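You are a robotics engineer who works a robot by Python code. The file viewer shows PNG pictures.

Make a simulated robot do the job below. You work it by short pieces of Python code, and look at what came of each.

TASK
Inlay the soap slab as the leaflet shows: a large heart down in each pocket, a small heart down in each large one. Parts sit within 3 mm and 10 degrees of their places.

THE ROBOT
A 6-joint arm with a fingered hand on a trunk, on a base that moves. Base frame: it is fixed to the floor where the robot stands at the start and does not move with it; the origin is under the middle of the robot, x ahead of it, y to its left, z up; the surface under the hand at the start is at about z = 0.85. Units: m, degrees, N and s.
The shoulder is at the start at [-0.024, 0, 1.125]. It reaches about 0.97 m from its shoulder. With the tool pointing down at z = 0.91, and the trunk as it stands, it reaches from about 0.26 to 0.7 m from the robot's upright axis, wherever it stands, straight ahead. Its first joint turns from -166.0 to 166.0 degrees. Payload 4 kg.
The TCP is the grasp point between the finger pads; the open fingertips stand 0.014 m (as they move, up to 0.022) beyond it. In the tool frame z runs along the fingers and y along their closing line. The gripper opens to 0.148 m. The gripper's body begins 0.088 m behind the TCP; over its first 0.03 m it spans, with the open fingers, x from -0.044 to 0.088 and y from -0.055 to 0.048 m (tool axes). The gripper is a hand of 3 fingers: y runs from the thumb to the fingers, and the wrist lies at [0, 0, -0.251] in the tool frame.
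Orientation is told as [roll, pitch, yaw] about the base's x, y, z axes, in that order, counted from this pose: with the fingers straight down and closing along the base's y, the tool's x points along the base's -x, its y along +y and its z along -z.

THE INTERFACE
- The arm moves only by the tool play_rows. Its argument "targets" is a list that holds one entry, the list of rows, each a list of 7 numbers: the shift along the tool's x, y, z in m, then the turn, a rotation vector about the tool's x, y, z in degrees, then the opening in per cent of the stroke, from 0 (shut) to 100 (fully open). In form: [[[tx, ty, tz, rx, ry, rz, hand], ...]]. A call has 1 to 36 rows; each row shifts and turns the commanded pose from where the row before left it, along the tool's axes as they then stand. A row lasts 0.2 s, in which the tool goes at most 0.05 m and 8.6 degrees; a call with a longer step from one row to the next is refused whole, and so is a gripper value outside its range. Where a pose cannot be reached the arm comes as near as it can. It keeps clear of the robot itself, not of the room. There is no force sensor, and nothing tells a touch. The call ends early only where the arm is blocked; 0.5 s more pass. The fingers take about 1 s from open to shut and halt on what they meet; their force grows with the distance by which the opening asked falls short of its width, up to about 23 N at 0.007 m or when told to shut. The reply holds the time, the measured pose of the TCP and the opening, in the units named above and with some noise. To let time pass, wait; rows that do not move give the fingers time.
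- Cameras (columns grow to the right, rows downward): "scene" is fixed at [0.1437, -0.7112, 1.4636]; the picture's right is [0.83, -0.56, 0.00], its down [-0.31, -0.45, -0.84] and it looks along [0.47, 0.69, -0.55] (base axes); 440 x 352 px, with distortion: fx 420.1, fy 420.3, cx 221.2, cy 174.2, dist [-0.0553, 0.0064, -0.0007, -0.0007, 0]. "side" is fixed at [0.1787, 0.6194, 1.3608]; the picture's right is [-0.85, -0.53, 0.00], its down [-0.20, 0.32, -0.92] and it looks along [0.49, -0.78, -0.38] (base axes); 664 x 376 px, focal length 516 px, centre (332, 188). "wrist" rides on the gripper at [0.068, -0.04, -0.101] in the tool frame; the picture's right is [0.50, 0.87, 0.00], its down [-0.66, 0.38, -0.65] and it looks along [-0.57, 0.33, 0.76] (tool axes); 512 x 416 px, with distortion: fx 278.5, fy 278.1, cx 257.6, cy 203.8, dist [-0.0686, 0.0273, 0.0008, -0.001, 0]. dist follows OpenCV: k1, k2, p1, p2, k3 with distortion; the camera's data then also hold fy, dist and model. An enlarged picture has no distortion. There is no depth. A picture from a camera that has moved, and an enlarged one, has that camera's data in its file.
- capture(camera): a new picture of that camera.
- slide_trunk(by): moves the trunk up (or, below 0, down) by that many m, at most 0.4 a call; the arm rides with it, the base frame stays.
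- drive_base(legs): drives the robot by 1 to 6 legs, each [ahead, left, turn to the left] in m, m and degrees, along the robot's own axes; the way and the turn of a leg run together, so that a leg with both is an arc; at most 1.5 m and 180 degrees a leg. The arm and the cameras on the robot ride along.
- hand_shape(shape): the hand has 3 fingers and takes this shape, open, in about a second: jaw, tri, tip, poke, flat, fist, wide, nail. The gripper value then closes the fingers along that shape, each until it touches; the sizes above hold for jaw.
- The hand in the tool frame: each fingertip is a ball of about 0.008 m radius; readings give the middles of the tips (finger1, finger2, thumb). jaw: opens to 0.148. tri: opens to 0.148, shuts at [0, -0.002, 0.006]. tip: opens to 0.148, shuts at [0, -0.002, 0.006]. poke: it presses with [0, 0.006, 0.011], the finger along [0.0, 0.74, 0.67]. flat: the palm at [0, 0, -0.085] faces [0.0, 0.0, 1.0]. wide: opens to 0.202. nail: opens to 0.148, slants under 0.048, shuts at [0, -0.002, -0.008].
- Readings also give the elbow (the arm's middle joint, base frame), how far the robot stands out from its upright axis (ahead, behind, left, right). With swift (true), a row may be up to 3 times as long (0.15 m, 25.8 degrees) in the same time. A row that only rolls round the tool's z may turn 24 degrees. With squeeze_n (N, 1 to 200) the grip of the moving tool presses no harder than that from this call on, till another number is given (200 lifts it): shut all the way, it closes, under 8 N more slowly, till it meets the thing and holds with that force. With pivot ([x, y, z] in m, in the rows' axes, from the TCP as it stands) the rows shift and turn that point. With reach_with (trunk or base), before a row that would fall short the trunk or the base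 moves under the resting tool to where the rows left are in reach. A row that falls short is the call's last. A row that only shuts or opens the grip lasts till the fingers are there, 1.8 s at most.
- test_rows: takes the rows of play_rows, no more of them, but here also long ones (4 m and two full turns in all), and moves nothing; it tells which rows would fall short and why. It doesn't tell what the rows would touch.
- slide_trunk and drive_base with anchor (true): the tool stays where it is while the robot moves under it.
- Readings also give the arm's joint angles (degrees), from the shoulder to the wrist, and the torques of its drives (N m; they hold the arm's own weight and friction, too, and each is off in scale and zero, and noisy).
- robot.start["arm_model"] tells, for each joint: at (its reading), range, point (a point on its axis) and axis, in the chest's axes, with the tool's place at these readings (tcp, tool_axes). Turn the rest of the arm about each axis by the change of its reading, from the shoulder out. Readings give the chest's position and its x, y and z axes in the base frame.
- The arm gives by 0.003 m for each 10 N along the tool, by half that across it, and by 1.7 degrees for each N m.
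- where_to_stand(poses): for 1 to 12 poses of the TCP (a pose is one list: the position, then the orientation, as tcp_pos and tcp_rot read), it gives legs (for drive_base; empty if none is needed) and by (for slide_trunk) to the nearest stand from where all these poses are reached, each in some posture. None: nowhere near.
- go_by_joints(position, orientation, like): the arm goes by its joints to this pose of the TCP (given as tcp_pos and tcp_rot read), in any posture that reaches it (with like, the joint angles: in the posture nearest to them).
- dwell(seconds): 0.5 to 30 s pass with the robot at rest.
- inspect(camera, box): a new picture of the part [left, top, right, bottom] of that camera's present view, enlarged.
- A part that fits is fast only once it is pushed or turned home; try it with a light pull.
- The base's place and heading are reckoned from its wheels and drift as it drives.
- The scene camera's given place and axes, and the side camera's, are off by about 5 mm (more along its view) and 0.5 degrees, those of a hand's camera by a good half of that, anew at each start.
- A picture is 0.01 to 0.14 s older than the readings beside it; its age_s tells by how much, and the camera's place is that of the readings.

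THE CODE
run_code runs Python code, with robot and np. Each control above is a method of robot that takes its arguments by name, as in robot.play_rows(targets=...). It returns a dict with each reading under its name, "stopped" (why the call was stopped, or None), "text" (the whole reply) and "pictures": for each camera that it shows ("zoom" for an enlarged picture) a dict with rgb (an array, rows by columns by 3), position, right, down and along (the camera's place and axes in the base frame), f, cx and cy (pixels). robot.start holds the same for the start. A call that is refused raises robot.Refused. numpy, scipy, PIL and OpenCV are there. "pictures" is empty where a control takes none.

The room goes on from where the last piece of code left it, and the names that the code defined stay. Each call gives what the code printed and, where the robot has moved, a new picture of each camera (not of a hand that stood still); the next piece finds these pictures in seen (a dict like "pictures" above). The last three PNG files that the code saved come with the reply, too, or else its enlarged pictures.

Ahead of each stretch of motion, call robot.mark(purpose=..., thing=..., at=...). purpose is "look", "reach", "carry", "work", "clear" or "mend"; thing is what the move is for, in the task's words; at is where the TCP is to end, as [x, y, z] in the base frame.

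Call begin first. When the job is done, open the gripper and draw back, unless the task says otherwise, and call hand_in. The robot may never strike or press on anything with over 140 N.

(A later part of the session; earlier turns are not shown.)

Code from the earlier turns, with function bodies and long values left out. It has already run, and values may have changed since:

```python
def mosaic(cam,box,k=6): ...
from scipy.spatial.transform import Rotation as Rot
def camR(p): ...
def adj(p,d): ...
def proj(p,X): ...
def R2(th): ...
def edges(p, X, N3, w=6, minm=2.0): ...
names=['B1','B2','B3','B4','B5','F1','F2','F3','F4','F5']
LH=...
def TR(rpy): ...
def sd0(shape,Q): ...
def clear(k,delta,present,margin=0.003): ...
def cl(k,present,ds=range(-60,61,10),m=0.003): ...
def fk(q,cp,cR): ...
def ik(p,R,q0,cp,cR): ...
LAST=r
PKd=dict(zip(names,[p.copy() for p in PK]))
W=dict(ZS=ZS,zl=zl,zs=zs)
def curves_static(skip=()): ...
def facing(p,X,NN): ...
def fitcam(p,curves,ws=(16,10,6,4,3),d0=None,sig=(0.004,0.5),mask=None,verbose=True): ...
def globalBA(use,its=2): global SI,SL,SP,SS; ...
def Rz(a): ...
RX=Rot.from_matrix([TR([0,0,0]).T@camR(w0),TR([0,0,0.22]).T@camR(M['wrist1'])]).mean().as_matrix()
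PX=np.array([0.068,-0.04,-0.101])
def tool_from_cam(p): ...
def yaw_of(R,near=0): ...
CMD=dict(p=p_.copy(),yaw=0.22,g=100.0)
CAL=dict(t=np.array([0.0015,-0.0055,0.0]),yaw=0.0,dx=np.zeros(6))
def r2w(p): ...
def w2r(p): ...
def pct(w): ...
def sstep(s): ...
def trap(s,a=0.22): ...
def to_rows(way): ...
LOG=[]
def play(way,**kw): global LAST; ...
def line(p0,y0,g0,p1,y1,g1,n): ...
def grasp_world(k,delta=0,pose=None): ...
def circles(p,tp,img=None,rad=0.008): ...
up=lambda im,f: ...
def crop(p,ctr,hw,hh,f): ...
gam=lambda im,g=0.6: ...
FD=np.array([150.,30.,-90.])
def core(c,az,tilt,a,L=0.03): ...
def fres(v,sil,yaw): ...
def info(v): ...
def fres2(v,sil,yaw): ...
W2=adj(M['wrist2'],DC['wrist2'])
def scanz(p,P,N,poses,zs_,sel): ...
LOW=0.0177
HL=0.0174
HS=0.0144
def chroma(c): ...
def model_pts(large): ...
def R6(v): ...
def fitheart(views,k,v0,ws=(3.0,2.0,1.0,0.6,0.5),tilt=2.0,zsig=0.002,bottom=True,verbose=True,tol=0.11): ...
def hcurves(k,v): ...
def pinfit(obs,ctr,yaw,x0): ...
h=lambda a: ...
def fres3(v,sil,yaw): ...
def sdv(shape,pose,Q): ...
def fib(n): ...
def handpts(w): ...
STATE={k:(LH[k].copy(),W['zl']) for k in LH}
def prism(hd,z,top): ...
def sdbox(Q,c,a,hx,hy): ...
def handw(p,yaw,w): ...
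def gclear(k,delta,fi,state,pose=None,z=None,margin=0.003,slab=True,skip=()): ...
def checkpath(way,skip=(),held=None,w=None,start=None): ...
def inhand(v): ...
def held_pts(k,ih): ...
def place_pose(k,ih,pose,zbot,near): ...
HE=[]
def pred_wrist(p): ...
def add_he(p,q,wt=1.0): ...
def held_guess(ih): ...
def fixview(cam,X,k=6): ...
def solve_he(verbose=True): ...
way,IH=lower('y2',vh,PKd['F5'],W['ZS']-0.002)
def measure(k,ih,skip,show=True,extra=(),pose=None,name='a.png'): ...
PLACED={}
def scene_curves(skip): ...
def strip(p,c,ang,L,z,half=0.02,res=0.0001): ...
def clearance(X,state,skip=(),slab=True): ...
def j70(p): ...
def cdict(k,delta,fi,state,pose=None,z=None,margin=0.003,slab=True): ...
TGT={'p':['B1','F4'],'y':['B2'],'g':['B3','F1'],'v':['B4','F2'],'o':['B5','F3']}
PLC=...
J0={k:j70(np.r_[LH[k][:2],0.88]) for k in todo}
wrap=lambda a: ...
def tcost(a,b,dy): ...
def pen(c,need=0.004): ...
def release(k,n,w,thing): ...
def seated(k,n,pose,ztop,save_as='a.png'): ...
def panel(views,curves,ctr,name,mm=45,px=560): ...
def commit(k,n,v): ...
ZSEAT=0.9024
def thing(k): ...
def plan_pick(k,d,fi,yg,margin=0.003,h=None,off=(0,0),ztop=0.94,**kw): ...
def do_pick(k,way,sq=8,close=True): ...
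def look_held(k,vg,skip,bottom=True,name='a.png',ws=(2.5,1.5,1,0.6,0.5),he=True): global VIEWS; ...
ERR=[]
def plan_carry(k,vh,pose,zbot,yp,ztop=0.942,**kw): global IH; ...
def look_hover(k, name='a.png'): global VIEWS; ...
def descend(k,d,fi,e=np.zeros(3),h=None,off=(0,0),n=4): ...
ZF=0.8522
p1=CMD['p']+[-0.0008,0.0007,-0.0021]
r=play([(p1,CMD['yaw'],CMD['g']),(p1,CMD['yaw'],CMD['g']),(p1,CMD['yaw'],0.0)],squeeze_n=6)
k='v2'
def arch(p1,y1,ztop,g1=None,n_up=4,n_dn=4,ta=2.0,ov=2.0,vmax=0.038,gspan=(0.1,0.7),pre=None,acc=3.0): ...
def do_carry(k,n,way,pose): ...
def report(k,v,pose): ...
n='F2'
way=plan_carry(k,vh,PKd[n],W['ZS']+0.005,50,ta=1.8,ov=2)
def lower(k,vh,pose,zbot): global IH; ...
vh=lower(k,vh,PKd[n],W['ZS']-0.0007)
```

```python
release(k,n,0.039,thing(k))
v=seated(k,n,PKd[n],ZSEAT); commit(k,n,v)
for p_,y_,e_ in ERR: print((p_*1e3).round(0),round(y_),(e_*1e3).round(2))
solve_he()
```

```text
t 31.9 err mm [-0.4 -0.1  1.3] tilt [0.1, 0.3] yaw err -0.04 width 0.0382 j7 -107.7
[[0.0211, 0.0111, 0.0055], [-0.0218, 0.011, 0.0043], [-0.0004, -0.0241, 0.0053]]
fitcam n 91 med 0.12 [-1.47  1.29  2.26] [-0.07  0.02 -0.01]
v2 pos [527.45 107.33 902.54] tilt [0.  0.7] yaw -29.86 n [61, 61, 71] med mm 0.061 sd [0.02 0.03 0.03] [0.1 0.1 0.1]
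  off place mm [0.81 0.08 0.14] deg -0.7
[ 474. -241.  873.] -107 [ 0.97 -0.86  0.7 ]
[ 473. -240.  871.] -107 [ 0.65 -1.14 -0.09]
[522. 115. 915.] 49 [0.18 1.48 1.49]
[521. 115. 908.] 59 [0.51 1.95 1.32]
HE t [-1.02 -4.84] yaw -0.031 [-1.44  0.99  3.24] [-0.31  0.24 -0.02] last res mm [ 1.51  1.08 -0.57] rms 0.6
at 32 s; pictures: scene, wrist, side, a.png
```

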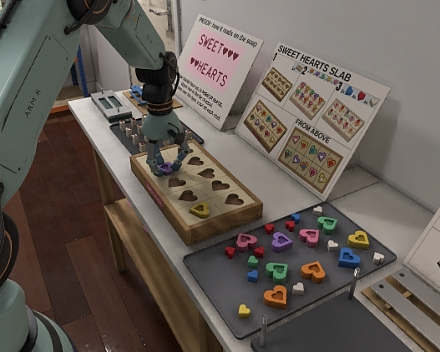

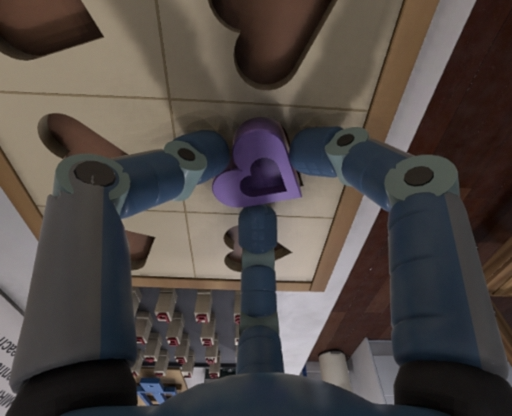

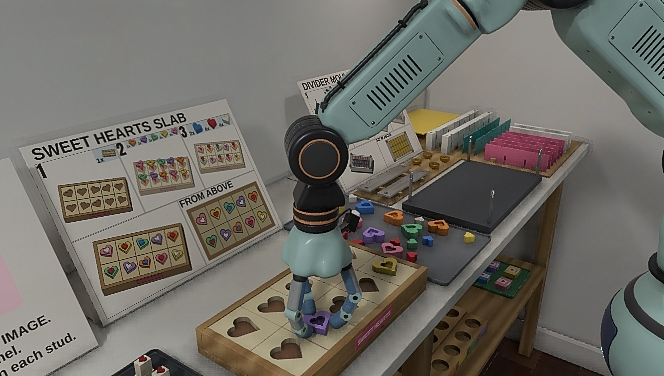

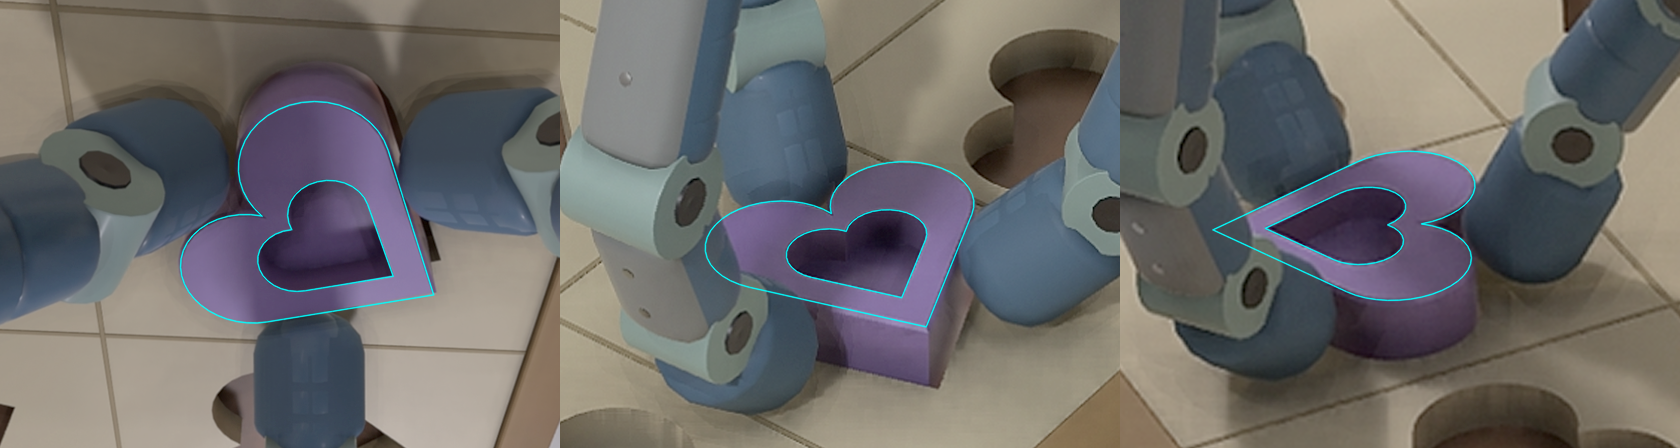

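```python
CAL.update(t=np.array([-0.00063,-0.0058,0.0]),yaw=0.0)
DR=CAL['dx'][3:].copy()
def hand_from_cam(pq,Rq,dt=None):
    dt=DT if dt is None else dt
    Rw=Rq@Rot.from_rotvec(DR).as_matrix().T; Rt=Rw@RX.T; return pq-Rw@dt-Rt@PX,Rt
p_,Rt_=hand_from_cam(W2['position'],camR(W2),np.zeros(3)); Rw=camR(W2)@Rot.from_rotvec(DR).as_matrix().T
DT=Rw.T@(p_-r2w(LOG[0][0]['p'])); print(DT*1e3); CAL['dx']=np.r_[DT,DR]
OBS=[]
for h_,li in zip(HE[1:],[0,1,2,3,7,8,9,10]):
    c_=LOG[li][0]; ph_,Rh=hand_from_cam(h_[2],h_[3]); OBS.append((c_['p'].copy(),c_['yaw'],ph_-r2w(c_['p'])))
    pr,Rr=tool_from_cam(dict(position=h_[0],right=h_[1][:,0],down=h_[1][:,1],along=h_[1][:,2]))
    print(li,(c_['p']*1e3).round(0),round(c_['yaw']),'true-aim',((ph_-r2w(c_['p']))*1e3).round(2),'tilt',np.degrees(Rot.from_matrix(Rh@TR([0,0,c_['yaw']]).T).as_rotvec()).round(2),'reading-aim',((pr-c_['p'])*1e3).round(2),np.degrees(Rot.from_matrix(Rr@TR([0,0,c_['yaw']]).T).as_rotvec()).round(2))
```

```text
[-1.29566901  0.69251321  1.84816642]
0 [ 463. -185.  905.] -105 true-aim [0. 0. 0.] tilt [-0.12 -0.08  0.03] reading-aim [0.21 0.35 0.09] [-0.13 -0.06  0.1 ]
1 [ 465. -185.  874.] -105 true-aim [ 0.62 -0.1  -1.52] tilt [-0.07 -0.11  0.19] reading-aim [ 0.94  0.14 -0.74] [-0.16 -0.13  0.21]
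2 [506. -76. 917.] -60 true-aim [-0.55  0.33 -0.98] tilt [-0.21 -0.02 -0.18] reading-aim [-0.64 -0.13  0.14] [-0.16  0.02 -0.08]
3 [508. -76. 910.] -60 true-aim [-0.03  0.58 -1.09] tilt [-0.2  -0.03 -0.21] reading-aim [-0.52 -1.05 -0.25] [-0.31 -0.08 -0.18]
7 [ 474. -241.  873.] -107 true-aim [ 0.83 -0.98 -0.02] tilt [-0.07  0.17 -0.18] reading-aim [-0.15 -1.06  0.94] [-0.02  0.27 -0.11]
8 [ 473. -240.  871.] -107 true-aim [ 0.5  -1.26 -0.82] tilt [-0.06  0.11 -0.15] reading-aim [ 1.22 -0.88 -0.31] [-0.02  0.1  -0.2 ]
9 [522. 115. 915.] 49 true-aim [0.28 2.04 0.77] tilt [ 0.04  0.11 -0.02] reading-aim [ 0.46 -0.07  1.79] [ 0.11  0.16 -0.08]
10 [521. 115. 908.] 59 true-aim [0.55 2.51 0.6 ] tilt [ 0.03  0.08 -0.04] reading-aim [-0.87 -0.68  2.04] [-0.01  0.09 -0.01]
at 32 s; pictures: none, as the robot has not moved
```

```python
def kern(A,B):
    dp=A[:,None,:2]-B[None,:,:2]; a=(A[:,:2]-[0.57,-0.15])/0.2; b=(B[:,:2]-[0.57,-0.15])/0.2
    dy=np.radians(A[:,None,3]-B[None,:,3])
    return 1+1.0*a@b.T+0.25*np.exp(-(dp**2).sum(-1)/(2*0.12**2))+0.1*np.cos(dy)
def epred(p,yaw):
    A=np.array([[*o[0],o[1]] for o in OBS]); E=np.array([o[2] for o in OBS])
    return (kern(np.array([[*p,yaw]]),A)@np.linalg.solve(kern(A,A)+0.15*np.eye(len(A)),E))[0]
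def observe(qw,add=True):
    ph_,Rh=hand_from_cam(qw['position'],camR(qw)); e=ph_-r2w(CMD['p']); ey=yaw_of(Rh,CMD['yaw'])-CMD['yaw']
    print('  hand off aim mm',(e*1e3).round(2),'foreseen',(epred(CMD['p'],CMD['yaw'])*1e3).round(2),'yaw',round(ey,2))
    if add: OBS.append((CMD['p'].copy(),CMD['yaw'],e))
    return e
def wrist_now(skip):
    mw=mosaic('wrist',[60,20,460,330],k=3)
    Rt=TR([0,0,CMD['yaw']]); ph_=r2w(CMD['p'])+epred(CMD['p'],CMD['yaw']); Rc=Rt@RX
    q=dict(mw); q['position']=ph_+Rt@PX; q['right'],q['down'],q['along']=Rc.T; q=adj(q,CAL['dx'])
    q2=pred_wrist(mw)
    if np.linalg.norm(q2['position']-q['position'])>0.006: print('  !! reading far from aim',((q2['position']-q['position'])*1e3).round(1)); q=q2
    return fitcam(q,scene_curves(skip),ws=(10,6,4,3),sig=(0.002,0.2))[0]
def look_hover(k,name='a.png'):
    global VIEWS,E_NOW
    qw=wrist_now([k]); po,top=STATE[k]; vg=np.array([*po[:2],top,0,0,po[2]])
    qs,qc=fixview('side',vg[:3]),fixview('scene',vg[:3]); VIEWS=[qw,qs,qc]
    v=fitheart(VIEWS,k,vg,ws=(2.5,1.5,1,0.6,0.5),tilt=0.3,zsig=0.0003)
    print('  heart off its known place mm',((v[:3]-vg[:3])*1e3).round(2),'deg',np.degrees(v[5]-vg[5]).round(1))
    E_NOW=observe(qw); panel(VIEWS,hcurves(k,v),v[:3],name,mm=50 if k in LH else 35)
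    return v,E_NOW
def look_held(k,vg,skip,bottom=True,name='a.png',ws=(2.5,1.5,1,0.6,0.5),alts=()):
    global VIEWS,E_NOW
    qw=wrist_now(skip); qs,qc=fixview('side',vg[:3]),fixview('scene',vg[:3]); VIEWS=[qw,qs,qc]
    best=None
    for a in (0,)+tuple(alts):
        g=np.array(vg); cu=np.array([-0.006 if k in LH else -0.003,0]); c=g[:2]+R2(g[5])@cu; g[5]+=np.radians(a); g[:2]=c-R2(g[5])@cu
        v1=fitheart([qw],k,g,ws=ws,bottom=bottom,verbose=False); sc=score([qw],k,v1)
        if best is None or sc>best[0]: best=(sc,v1)
    v1=best[1]; v=fitheart(VIEWS,k,v1,ws=(1,0.6,0.5),bottom=bottom)
    print('  off guess mm',((v[:3]-vg[:3])*1e3).round(2),'deg',np.degrees(v[5]-vg[5]).round(1),'| wrist alone differs',((v1[:3]-v[:3])*1e3).round(2),'score',round(best[0],2))
    E_NOW=observe(qw); panel(VIEWS,hcurves(k,v)[:None if bottom else -1],v[:3],name,mm=45 if k in LH else 30)
    return v
def score(views,k,v):
    kind,P,N=model_pts(k in LH); X=P@R6(v).T+v[:3]; NN=N@R6(v).T; t=[]
    for p in views:
        e,n_,ok,g=edges(p,X,NN,w=3,minm=1.5); m=(kind=='in')|((kind=='top')&(facing(p,X,NN)<0.1))
        t+=list((ok&(abs(((e-proj(p,X))*n_).sum(1))<1.2))[m])
    return float(np.mean(t))
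def seated(k,n,pose,ztop,save_as='a.png'):
    global VIEWS
    vg=np.array([*pose[:2],ztop,0,0,pose[2]]); qw=wrist_now([k,n]); VIEWS=[qw,fixview('side',vg[:3]),fixview('scene',vg[:3])]
    v=fitheart(VIEWS,k,vg,ws=(2.5,1.5,1,0.6,0.5),bottom=False,zsig=0.003)
    print('  off place mm',((v[:3]-vg[:3])*1e3).round(2),'deg',np.degrees(v[5]-vg[5]).round(1),'score',round(score(VIEWS[:1],k,v),2))
    panel(VIEWS,hcurves(k,v)[:-1],v[:3],save_as,mm=45 if k in LH else 30); return v
def cdict(k,delta,fi,state,pose=None,z=None,margin=0.003,slab=True):
    xy,th,wd=grasp_world(k,delta,pose); z=z or (ZF+LOW+(0.0016 if k in LH else 0.0005))
    X=np.vstack([handw(np.r_[xy,z],th-FD[fi],wd+m) for m in (0,2*margin)])
    return {n:c for c,n in clearance(X,state,skip=(k,),slab=slab)}
todo=[k_ for k_ in LH if k_ not in('blue','y2','v2')]; stt={k_:s_ for k_,s_ in STATE.items() if k_ not in PLACED}
DS=[-40,-30,-20,-10,0,10,20,30]
PICK={(k_,d_,f_):cdict(k_,d_,f_,stt,margin=0.0025) for k_ in todo for d_ in DS for f_ in range(3)}
def search(todo,filled0,TGT,PICK,PLC,DS,cmin,tray,pock,cplace=0.0005):
    beam=[(0,[],CMD['yaw'],CMD['p'][:2],frozenset(),frozenset(filled0))]
    for step in range(len(todo)):
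        nb={}
        for cost,seq,yw_,pos,done,filled in beam:
            for k in todo:
                if k in done: continue
                for d in DS:
                    for fi in range(3):
                        c1=min(c for n,c in PICK[k,d,fi].items() if n not in done)
                        if c1<cmin.get(k,0.0015): continue
                        for n in TGT[k[0]]:
                            if n in filled: continue
                            c2=min(c for m,c in PLC[n,0,fi].items() if m not in names or m in filled)
                            if c2<cplace: continue
                            yg0=wrap(np.degrees(tray[k][2])+d-FD[fi]); dl=wrap(np.degrees(pock[n][2]-tray[k][2])-d)
                            for yg in (yg0-360,yg0):
                                if abs(J0[k]-yg)>165: continue
                                for yp in (yg+dl,yg+dl-360*np.sign(dl)):
                                    if abs(J0[n]-yp)>165 or abs(yp-yg)>200: continue
                                    c=cost+tcost(pos,tray[k][:2],yg-yw_)+tcost(tray[k][:2],pock[n][:2],yp-yg)+pen(c1)+pen(c2,0.003)+abs(d)*0.1+(0 if fi==1 else 0.2)
                                    key=(done|{k},filled|{n},round(yp/10),n)
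                                    if key not in nb or nb[key][0]>c: nb[key]=(c,seq+[(k,n,d,fi,float(round(yg,1)),float(round(yp,1)),float(round(c1*1e3,1)),float(round(c2*1e3,1)))],yp,pock[n][:2],done|{k},filled|{n})
        groups={}
        for b in sorted(nb.values(),key=lambda b:b[0]):
            g=groups.setdefault((b[4],b[5]),[])
            if len(g)<3: g.append(b)
        beam=[b for g in groups.values() for b in g]
    beam.sort(key=lambda b:b[0])
    for b in beam[:2]:
        print(round(b[0],1))
        for s_ in b[1]: print('  ',s_)
    return beam
beam=search(todo,['F5','F2'],TGT,PICK,PLC,DS,{'p2':-0.002},LH,PKd)
```

```text
86.2
   ('v1', 'B4', 0, 0, -16.1, -129.2, 4.4, 5.7)
   ('o1', 'B5', 10, 1, -172.9, -34.2, 4.4, 0.6)
   ('o2', 'F3', 0, 0, -61.5, -129.2, 3.4, 10.8)
   ('p1', 'F4', 20, 1, -189.0, -34.2, 4.0, 11.3)
   ('g2', 'B3', 0, 2, -91.8, 60.7, 4.1, 6.6)
   ('g1', 'F1', 0, 0, 16.5, -154.2, 3.8, 1.0)
   ('y1', 'B2', -40, 0, -97.7, -154.2, 3.8, 3.4)
   ('p2', 'B1', -20, 1, -145.0, -9.2, -0.9, 3.8)
86.5
   ('v1', 'B4', 0, 0, -16.1, -129.2, 4.4, 5.7)
   ('o1', 'B5', 10, 1, -172.9, -34.2, 4.4, 0.6)
   ('o2', 'F3', 0, 0, -61.5, -129.2, 3.4, 10.8)
   ('p1', 'F4', 20, 1, -189.0, -34.2, 4.0, 11.3)
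   ('g2', 'B3', 0, 2, -91.8, 60.7, 4.1, 6.6)
   ('g1', 'F1', 0, 0, 16.5, -154.2, 3.8, 1.0)
   ('p2', 'B1', -20, 1, -145.0, -9.2, -0.9, 5.8)
   ('y1', 'B2', -40, 0, -97.7, -154.2, 3.8, 3.4)
at 32 s; pictures: none, as the robot has not moved
```

```python
def gtarget(k,d,fi,yg,h,off=(0,0)):
    xy,th,wd=grasp_world(k,d,STATE[k][0]); y=yg+wrap(th-FD[fi]-yg); return np.r_[xy+np.array(off),ZF+h+LOW],y,wd
def reach(k,d,fi,yg,margin=0.003,off=(0,0),ztop=0.938,go=True,**kw):
    global GR
    pw,y,wd=gtarget(k,d,fi,yg,(0.018 if k in LH else 0.015)+0.007,off); p=w2r(pw); p=p-epred(p,y)
    GR=dict(k=k,d=d,fi=fi,yg=y,off=off,w=wd+2*margin)
    a=dict(n_up=3,ta=1.3,n_dn=5,ov=4.0); a.update(kw)
    way=arch(p,y,ztop,g1=pct(wd+2*margin),**a); checkpath(way)
    rows=np.array(to_rows(way)); txt=robot.test_rows(targets=[rows.tolist()[:36]])['text'].split('\n')[0]
    print(k,'rows',len(rows),np.linalg.norm(rows[:,:3],axis=1).max().round(3),abs(rows[:,5]).max().round(1),txt)
    if not go: return way
    assert txt.startswith('every row')
    robot.mark(purpose='reach',thing=thing(k),at=[float(a) for a in p-[0,0,0.022]])
    r=play(way+[way[-1]]); print(r['fingertips'])
    v,e=look_hover(k); STATE[k]=(v[[0,1,5]],STATE[k][1]); return v
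k,n,d,fi,yg,yp='v1','B4',0,0,-16.1,-129.2
way=reach(k,d,fi,yg,go=False)
```

```text
clear -0slab 4v2 12v2 17v2 20v2 27slab 27slab 20y2 21y2 25box 25box 39box 23v1 15v1 11v1
v1 rows 15 0.037 7.8 every row is in reach
at 32 s; pictures: scene, wrist, side
```

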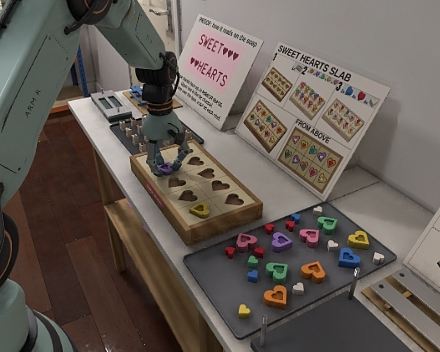

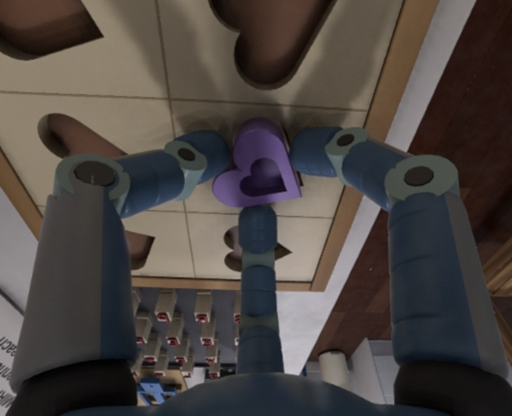

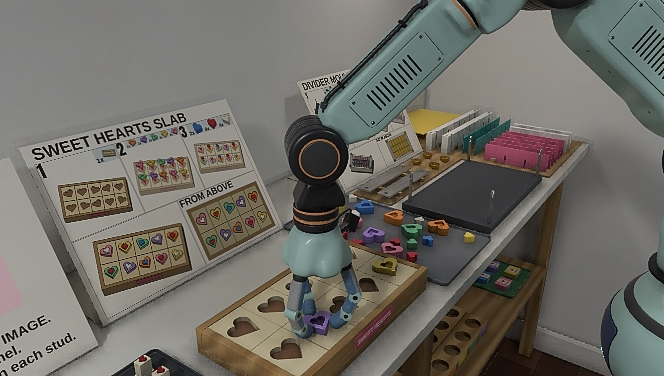

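```python
v=reach(k,d,fi,yg,margin=(0.039-grasp_world(k,0)[2])/2)
```

```text
clear -0slab 4v2 12v2 17v2 20v2 27slab 27slab 20y2 21y2 25box 24box 39box 24v1 15v1 12v1
v1 rows 15 0.037 7.8 every row is in reach
t 35.3 err mm [ 0.3 -0.3  1.4] tilt [-0.1, -0.1] yaw err 0.13 width 0.0385 j7 -74.4
[[0.0238, 0.0134, 0.0061], [-0.0228, 0.0132, 0.0062], [0.0001, -0.0273, 0.006]]
fitcam n 233 med 0.24 [1.63 1.26 0.99] [-0.14 -0.11 -0.12]
v1 pos [ 608.07 -228.55  870.16] tilt [-0.   0.1] yaw 134.5 n [74, 61, 59] med mm 0.068 sd [0.04 0.03 0.04] [0.1 0.1 0.2]
  heart off its known place mm [-0.02 -0.09 -0.05] deg 0.6
  hand off aim mm [ 1.7   1.   -0.24] foreseen [ 0.24 -0.78 -0.51] yaw 0.02
at 35 s; pictures: scene, wrist, side, a.png
```

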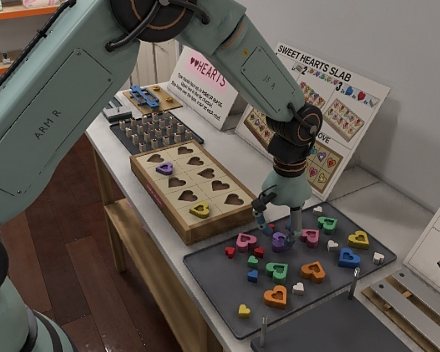

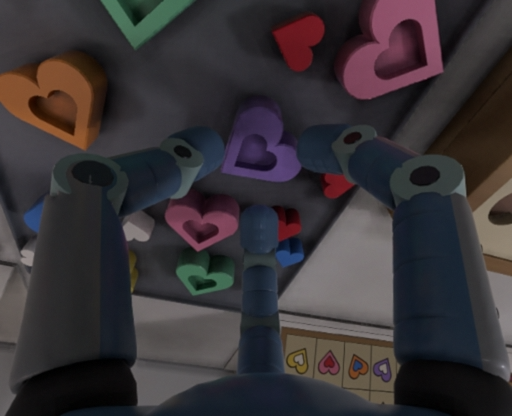

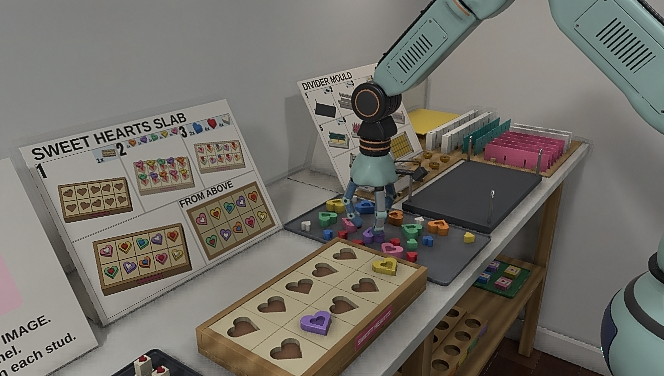

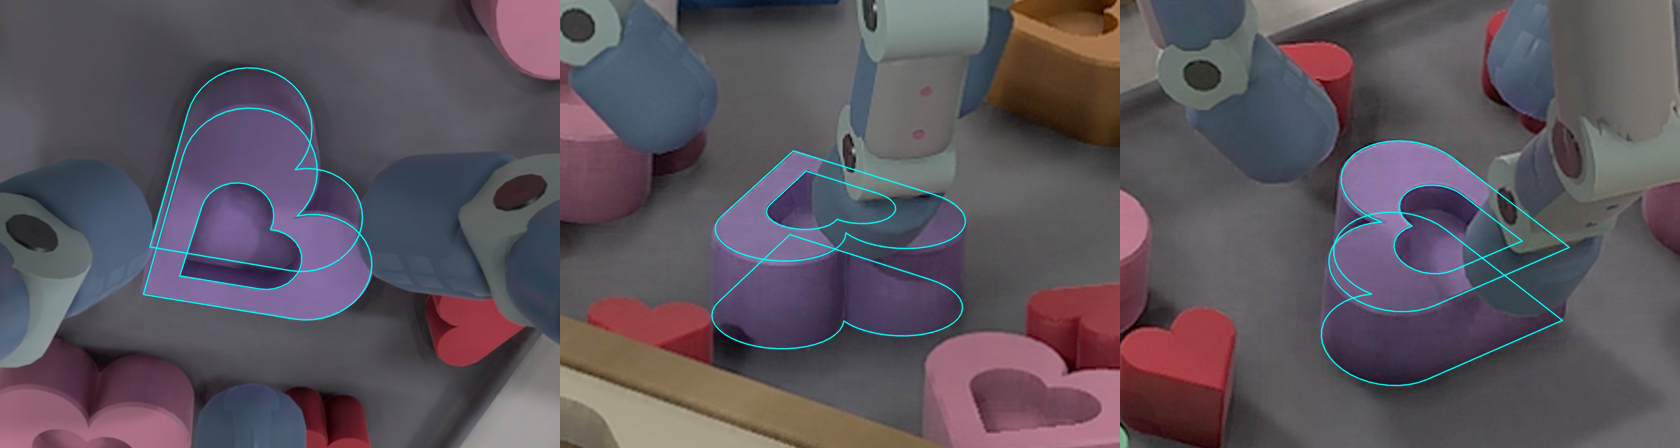

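```python
def grab(h=None,sq=6,close=True,n=4,gain=1.0):
    k=GR['k']; h=h if h is not None else (0.0018 if k in LH else 0.0010)
    pw,y1,wd=gtarget(k,GR['d'],GR['fi'],CMD['yaw'],h,GR['off']); p1=w2r(pw-E_NOW); p0=CMD['p'].copy(); y0=CMD['yaw']
    print('descend by',((p1-p0)*1e3).round(1),round(y1-y0,1))
    way=[(np.r_[p0[:2]+(p1-p0)[:2]*sstep(i/1.6),p0[2]+(p1-p0)[2]*sstep(i/n)],y0+(y1-y0)*float(sstep(i/2)),CMD['g']) for i in range(1,n+1)]
    checkpath([(a+E_NOW,b,c) for a,b,c in way],start=(p0+E_NOW,y0,CMD['g']))
    robot.mark(purpose='reach',thing=thing(k),at=[float(a) for a in p1])
    r=play(way+[way[-1]]+([(p1,y1,0.0)] if close else []),squeeze_n=sq); print(r['fingertips'])
    if close: return held_after_close(k)
def held_after_close(k):
    d=GR['d']; return look_held(k,np.array([*STATE[k][0][:2],STATE[k][1]+0.0005,0,0,STATE[k][0][2]]),[k],alts=[d*f for f in (0.25,0.5,0.75,1)] if d else ())
def plan_carry(k,vh,pose,zbot,yp,ztop=0.938,settle=True,**kw):
    global IH
    IH=inhand(vh); ih=(IH[0]-Rz(CMD['yaw']).T@E_NOW,IH[1]); pts=held_pts(k,IH)
    if settle:   # the heart settles into the notch grip
        a=np.degrees(np.arctan2(ih[1][1,0],ih[1][0,0])); da=wrap(FD[GR['fi']]-a)
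        if abs(da)>3:
            Rn=Rz(FD[GR['fi']]-np.sign(da)*1.5); ih=(np.r_[(Rn@[0.0073 if k in LH else 0.0033,0,0])[:2],ih[0][2]],Rn)
    p1,y1=place_pose(k,ih,pose,zbot,yp); e=epred(p1,y1); p1=p1-e; IH=(ih[0]+Rz(y1).T@e,ih[1])
    a=dict(n_up=4,ta=1.8,n_dn=3,ov=2.0); a.update(kw)
    way=arch(p1,y1,ztop,**a); checkpath(way,skip=(k,),held=pts,w=LAST['grip_width'])
    rows=np.array(to_rows(way)); txt=robot.test_rows(targets=[rows.tolist()[:36]])['text'].split('\n')[0]
    print(k,'rows',len(rows),np.linalg.norm(rows[:,:3],axis=1).max().round(3),abs(rows[:,5]).max().round(1),txt); assert txt.startswith('every row')
    return way
def do_carry(k,n,way,pose):
    robot.mark(purpose='carry',thing=thing(k),at=[float(a) for a in way[-1][0]-[0,0,0.006]])
    r=play(way+[way[-1]]); print(r['fingertips'])
    v=look_held(k,held_guess(IH),[k,n],alts=(-8,8) if GR['d'] else ()); report(k,v,pose); return v
vh=grab()
way=plan_carry(k,vh,PKd[n],W['ZS']+0.005,yp)
```

```text
descend by [ -1.4  -1.8 -23.5] 0.6
clear 9v1 4v1 3v1 3v1
t 37.2 err mm [-0.6 -0.2  0.2] tilt [0.0, -0.2] yaw err -0.0 width 0.0291 j7 -75.2
[[0.0183, 0.012, 0.0061], [-0.019, 0.0104, 0.005], [0.0004, -0.0214, 0.0059]]
fitcam n 232 med 0.32 [-0.06 -0.32 -0.49] [-0.17 -0.23 -0.09]
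v1 pos [ 607.65 -229.36  870.81] tilt [ 0.2 -0. ] yaw 135.86 n [66, 60, 72] med mm 0.066 sd [0.03 0.03 0.04] [0.1 0.2 0.1]
  off guess mm [-0.42 -0.81  0.1 ] deg 1.4 | wrist alone differs [ 0.27  0.15 -0.33] score 0.79
  hand off aim mm [1.33 0.05 0.1 ] foreseen [ 1.45  0.67 -0.29] yaw -0.08
clear 7p2 15p2 31r2 65box 53box 42box 32box 26box 25box 25box 25box 25box 25box 26box 27box 27slab 27slab 21slab 11slab 5slab
v1 rows 20 0.023 8.1 every row is in reach
at 37 s; pictures: scene, wrist, side, a.png
```

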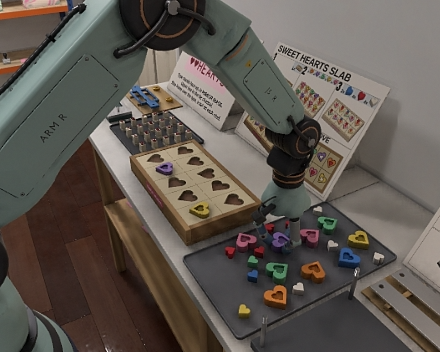

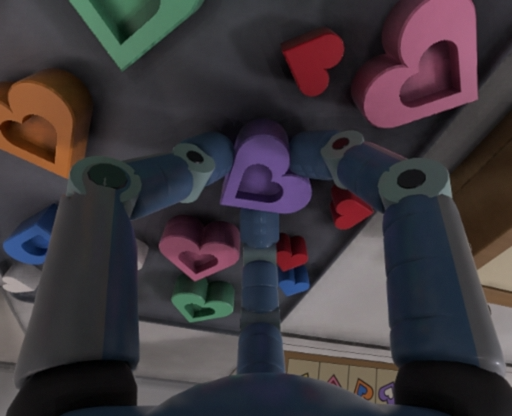

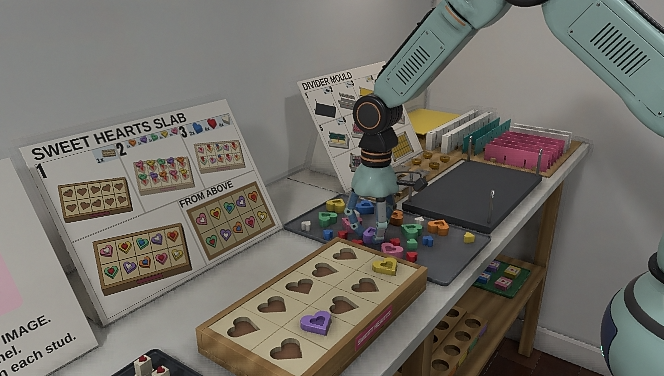

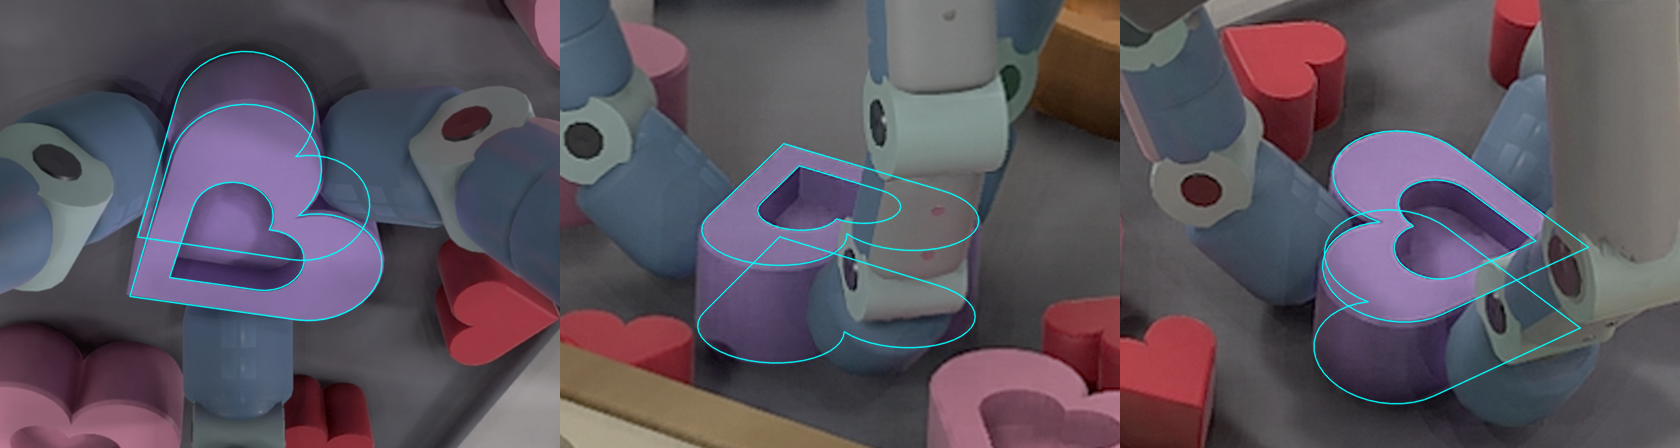

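```python
vh=do_carry(k,n,way,PKd[n])
```

```text
t 41.6 err mm [0.1 0.3 0.4] tilt [-0.1, 0.2] yaw err 0.18 width 0.0291 j7 64.5
[[0.0183, 0.012, 0.0061], [-0.019, 0.0104, 0.005], [-0.0004, -0.0216, 0.0054]]
fitcam n 259 med 0.21 [ 1.04 -0.24 -0.4 ] [0.16 0.15 0.03]
v1 pos [603.7  -20.11 914.89] tilt [-0.4  0.2] yaw 20.49 n [74, 52, 68] med mm 0.054 sd [0.02 0.03 0.02] [0.1 0.1 0.1]
  off guess mm [1.65 0.49 0.01] deg -0.3 | wrist alone differs [-0.09 -0.49 -0.55] score 0.83
  hand off aim mm [ 1.65  1.56 -0.4 ] foreseen [ 0.17  1.1  -0.34] yaw 0.08
  vs target: bottom centre off mm [1.5  0.45] yaw -0.3 bottom z 897.53
at 42 s; pictures: scene, wrist, side, a.png
```

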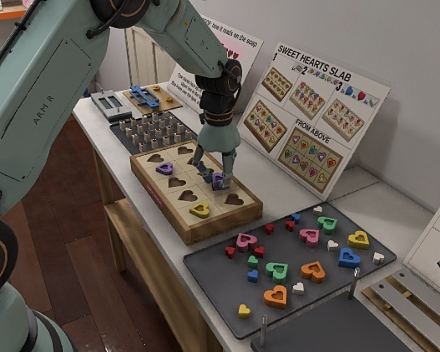

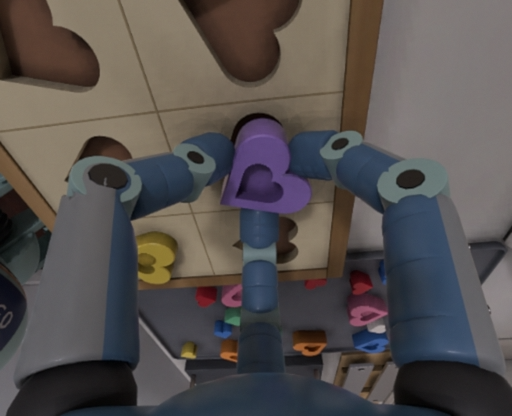

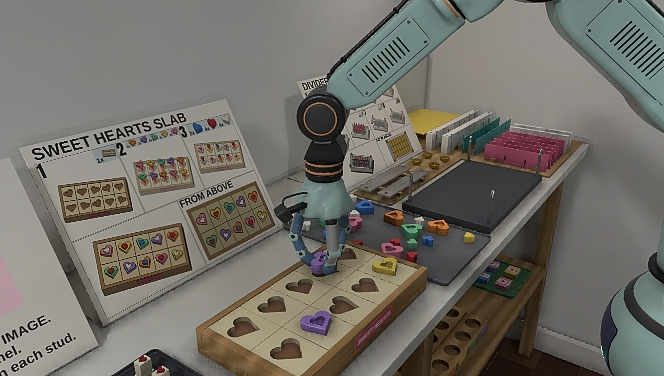

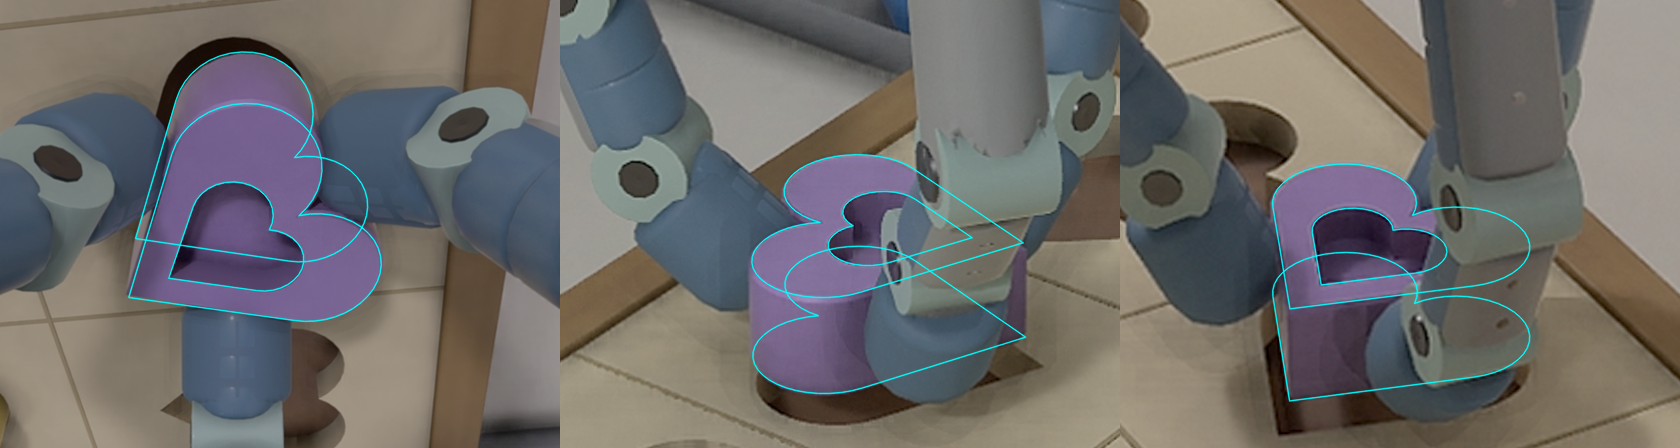

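```python
def zbot_for(k,vh,zsurf,gap=0.0001):
    H=HL if k in LH else HS; hz=r2w(CMD['p'])[2]+E_NOW[2]
    zb=vh[2]-H-(hz-(zsurf+LOW+gap)); print('insertion mm',round((zsurf-zb+0.0006)*1e3,2)); return zb
vh=lower(k,vh,PKd[n],zbot_for(k,vh,W['ZS']))
```

```text
insertion mm 1.36
correction mm [-1.5  -0.46 -5.82] deg 0.3
t 42.4 err mm [-0.2 -0.9 -1.4] tilt [-0.1, 0.2] yaw err -0.12 width 0.0291 j7 64.4
[[0.0183, 0.012, 0.0061], [-0.019, 0.0104, 0.005], [-0.0004, -0.0216, 0.0054]]
fitcam n 258 med 0.23 [0.69 0.39 0.8 ] [ 0.18 -0.    0.18]
v1 pos [602.45 -21.16 908.81] tilt [-0.2  0.2] yaw 20.68 n [63, 40, 65] med mm 0.059 sd [0.02 0.03 0.02] [0.1 0.1 0.2]
  off guess mm [ 0.26 -0.64 -0.26] deg -0.1 | wrist alone differs [-0.11 -0.47 -0.62] score 0.84
  hand off aim mm [ 1.87  0.8  -0.97] foreseen [ 1.26  1.44 -0.39] yaw -0.14
  vs target: bottom centre off mm [ 0.27 -0.59] yaw -0.1 bottom z 891.44
at 42 s; pictures: scene, wrist, side, a.png
```

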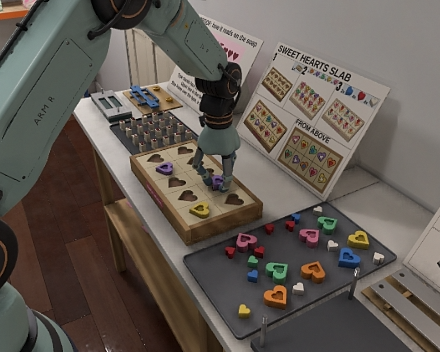

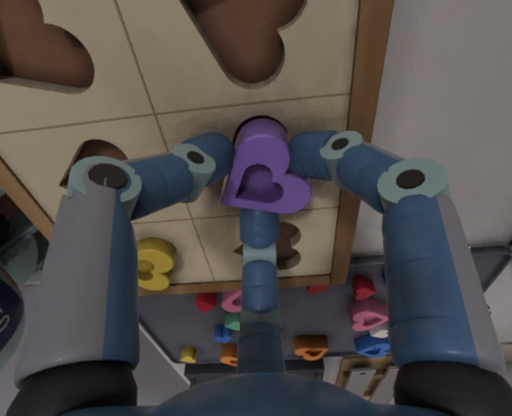

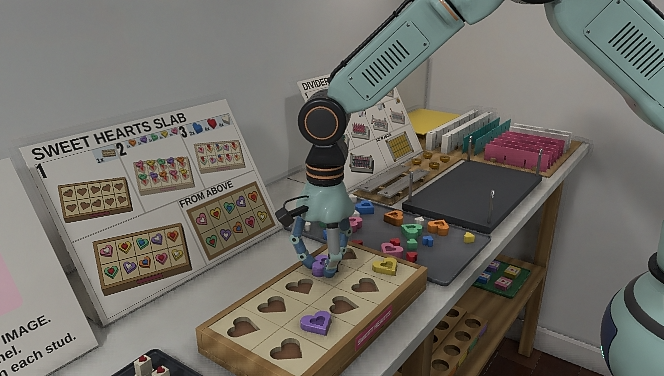

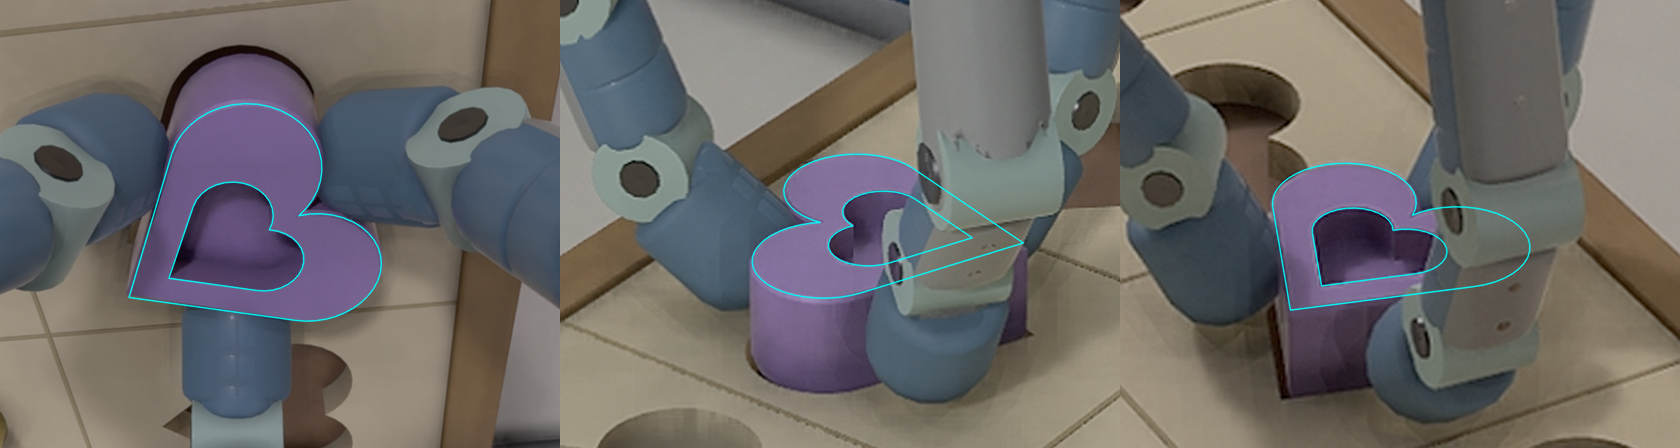

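```python
release(k,n,0.038,thing(k))
v=seated(k,n,PKd[n],ZSEAT); commit(k,n,v)
for n_ in ('B5','F1','B2','B1'):
    for f_ in range(3): print(n_,f_,sorted((round(float(c)*1e3,1),m) for m,c in PLC[n_,0,f_].items())[:3])
for d_ in (0,5,10): print(d_,[sorted((round(float(c)*1e3,1),m) for m,c in cdict('o1',d_,f_,STATE,margin=0.003).items())[:1] for f_ in range(3)])
```

```text
t 43.5 err mm [ 0.  -0.8 -1.1] tilt [-0.1, 0.3] yaw err -0.12 width 0.0379 j7 64.4
[[0.0226, 0.013, 0.0061], [-0.0231, 0.013, 0.0058], [0.0008, -0.0266, 0.0067]]
fitcam n 264 med 0.21 [0.45 0.47 0.18] [0.2  0.01 0.22]
v1 pos [602.35 -21.52 902.46] tilt [-0.   0.5] yaw 20.51 n [63, 39, 61] med mm 0.046 sd [0.02 0.03 0.02] [0.1 0.1 0.1]
  off place mm [ 0.23 -0.88  0.06] deg -0.3 score 0.79
B5 0 [(0.6, 'box'), (15.1, 'B4'), (39.7, 'F5')]
B5 1 [(0.6, 'box'), (11.3, 'B4'), (39.3, 'F5')]
B5 2 [(0.6, 'box'), (11.3, 'B4'), (39.3, 'F5')]
F1 0 [(1.0, 'box'), (11.3, 'F2'), (17.5, 'B1')]
F1 1 [(1.0, 'box'), (15.1, 'F2'), (17.5, 'B1')]
F1 2 [(1.0, 'box'), (11.3, 'F2'), (21.5, 'B1')]
B2 0 [(3.4, 'box'), (11.3, 'B3'), (15.1, 'B1')]
B2 1 [(3.4, 'box'), (11.3, 'B1'), (15.1, 'B3')]
B2 2 [(4.2, 'box'), (11.3, 'B1'), (11.3, 'B3')]
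B1 0 [(0.6, 'B2'), (5.8, 'box'), (29.2, 'F1')]
B1 1 [(3.8, 'B2'), (5.8, 'box'), (25.6, 'F1')]
B1 2 [(0.6, 'B2'), (6.5, 'box'), (25.6, 'F1')]
0 [[(0.3, 'w2')], [(0.3, 'w2')], [(4.3, 'w2')]]
5 [[(2.4, 'w2')], [(2.4, 'w2')], [(5.1, 'w2')]]
10 [[(4.3, 'w2')], [(4.3, 'w2')], [(6.0, 'w2')]]
at 44 s; pictures: scene, wrist, side, a.png
```

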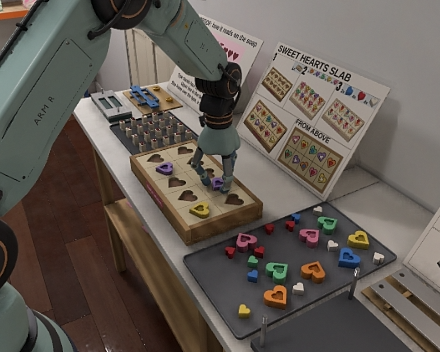

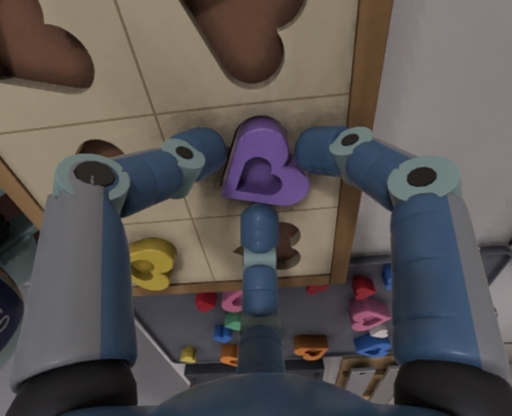

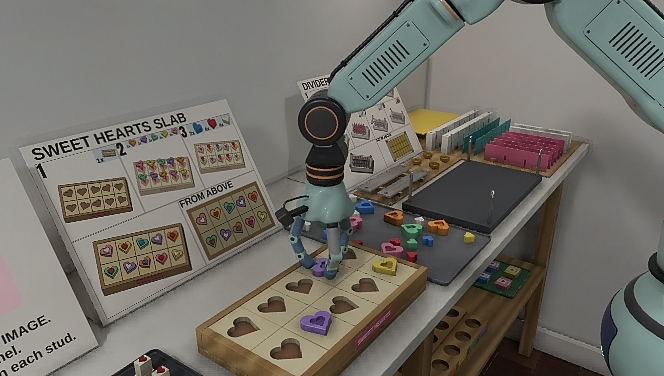

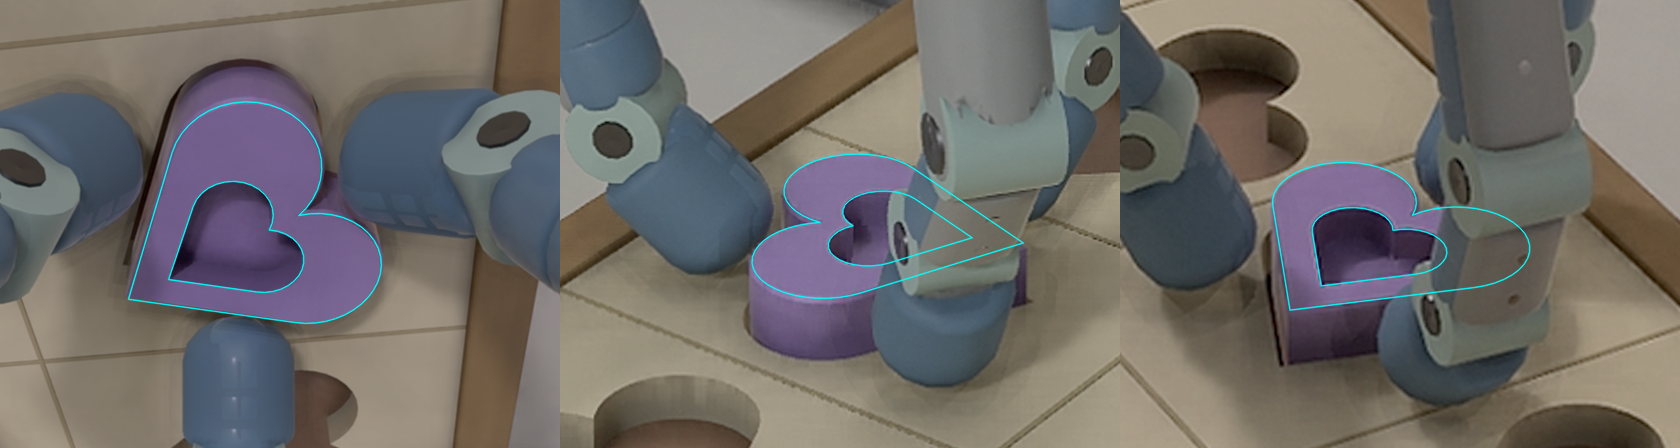

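```python
def lower(k,vh,pose,zbot,bias=0.0004):
    global IH
    IH=inhand(vh); p1,y1=place_pose(k,IH,pose,zbot,CMD['yaw']); p0=CMD['p'].copy(); y0=CMD['yaw']
    rad=p1[:2]-[0.075,-0.223]; p1[:2]-=bias*rad/np.linalg.norm(rad)
    print('correction mm',((p1-p0)*1e3).round(2),'deg',round(y1-y0,2))
    if abs(y1-y0)>4: fx=[0.3,0.75,1,1,1]; fz=[0.05,0.2,0.45,0.8,1]
    else: fx=[0.8,1,1]; fz=[0.25,0.7,1.0]
    way=[(np.r_[p0[:2]+(p1-p0)[:2]*a,p0[2]+(p1-p0)[2]*b],y0+(y1-y0)*a,CMD['g']) for a,b in zip(fx,fz)]
    robot.mark(purpose='carry',thing=thing(k),at=[float(a) for a in p1])
    r=play(way+[way[-1]]); print(r['fingertips'])
    v=look_held(k,held_guess(IH),[k,n],bottom=False); report(k,v,pose); return v
k,n,d,fi,yg,yp='o1','B5',10,1,-172.9,-34.2
v=reach(k,d,fi,yg,margin=0.0036)
```

```text
clear 1v1 5v1 13v1 18v1 25box 25box 26box 33box 58box 84rim 67rim 23o1 14o1 10o1
o1 rows 14 0.036 4.9 every row is in reach
t 46.8 err mm [-1.7 -1.4  0.3] tilt [-0.3, 0.1] yaw err 0.23 width 0.0423 j7 69.5
[[0.0251, 0.0156, 0.0062], [-0.0241, 0.0143, 0.0057], [-0.0006, -0.0295, 0.0064]]
fitcam n 108 med 0.32 [0.85 1.79 0.9 ] [ 0.11 -0.13 -0.27]
o1 pos [ 605.01 -335.51  870.23] tilt [-0. -0.] yaw -152.95 n [67, 48, 46] med mm 0.049 sd [0.02 0.03 0.03] [0.1 0.1 0.1]
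  heart off its known place mm [-0.01  0.04  0.02] deg -0.0
  hand off aim mm [ 1.07 -1.99  0.19] foreseen [ 2.14 -0.5  -0.17] yaw 0.12
at 47 s; pictures: scene, wrist, side, a.png
```

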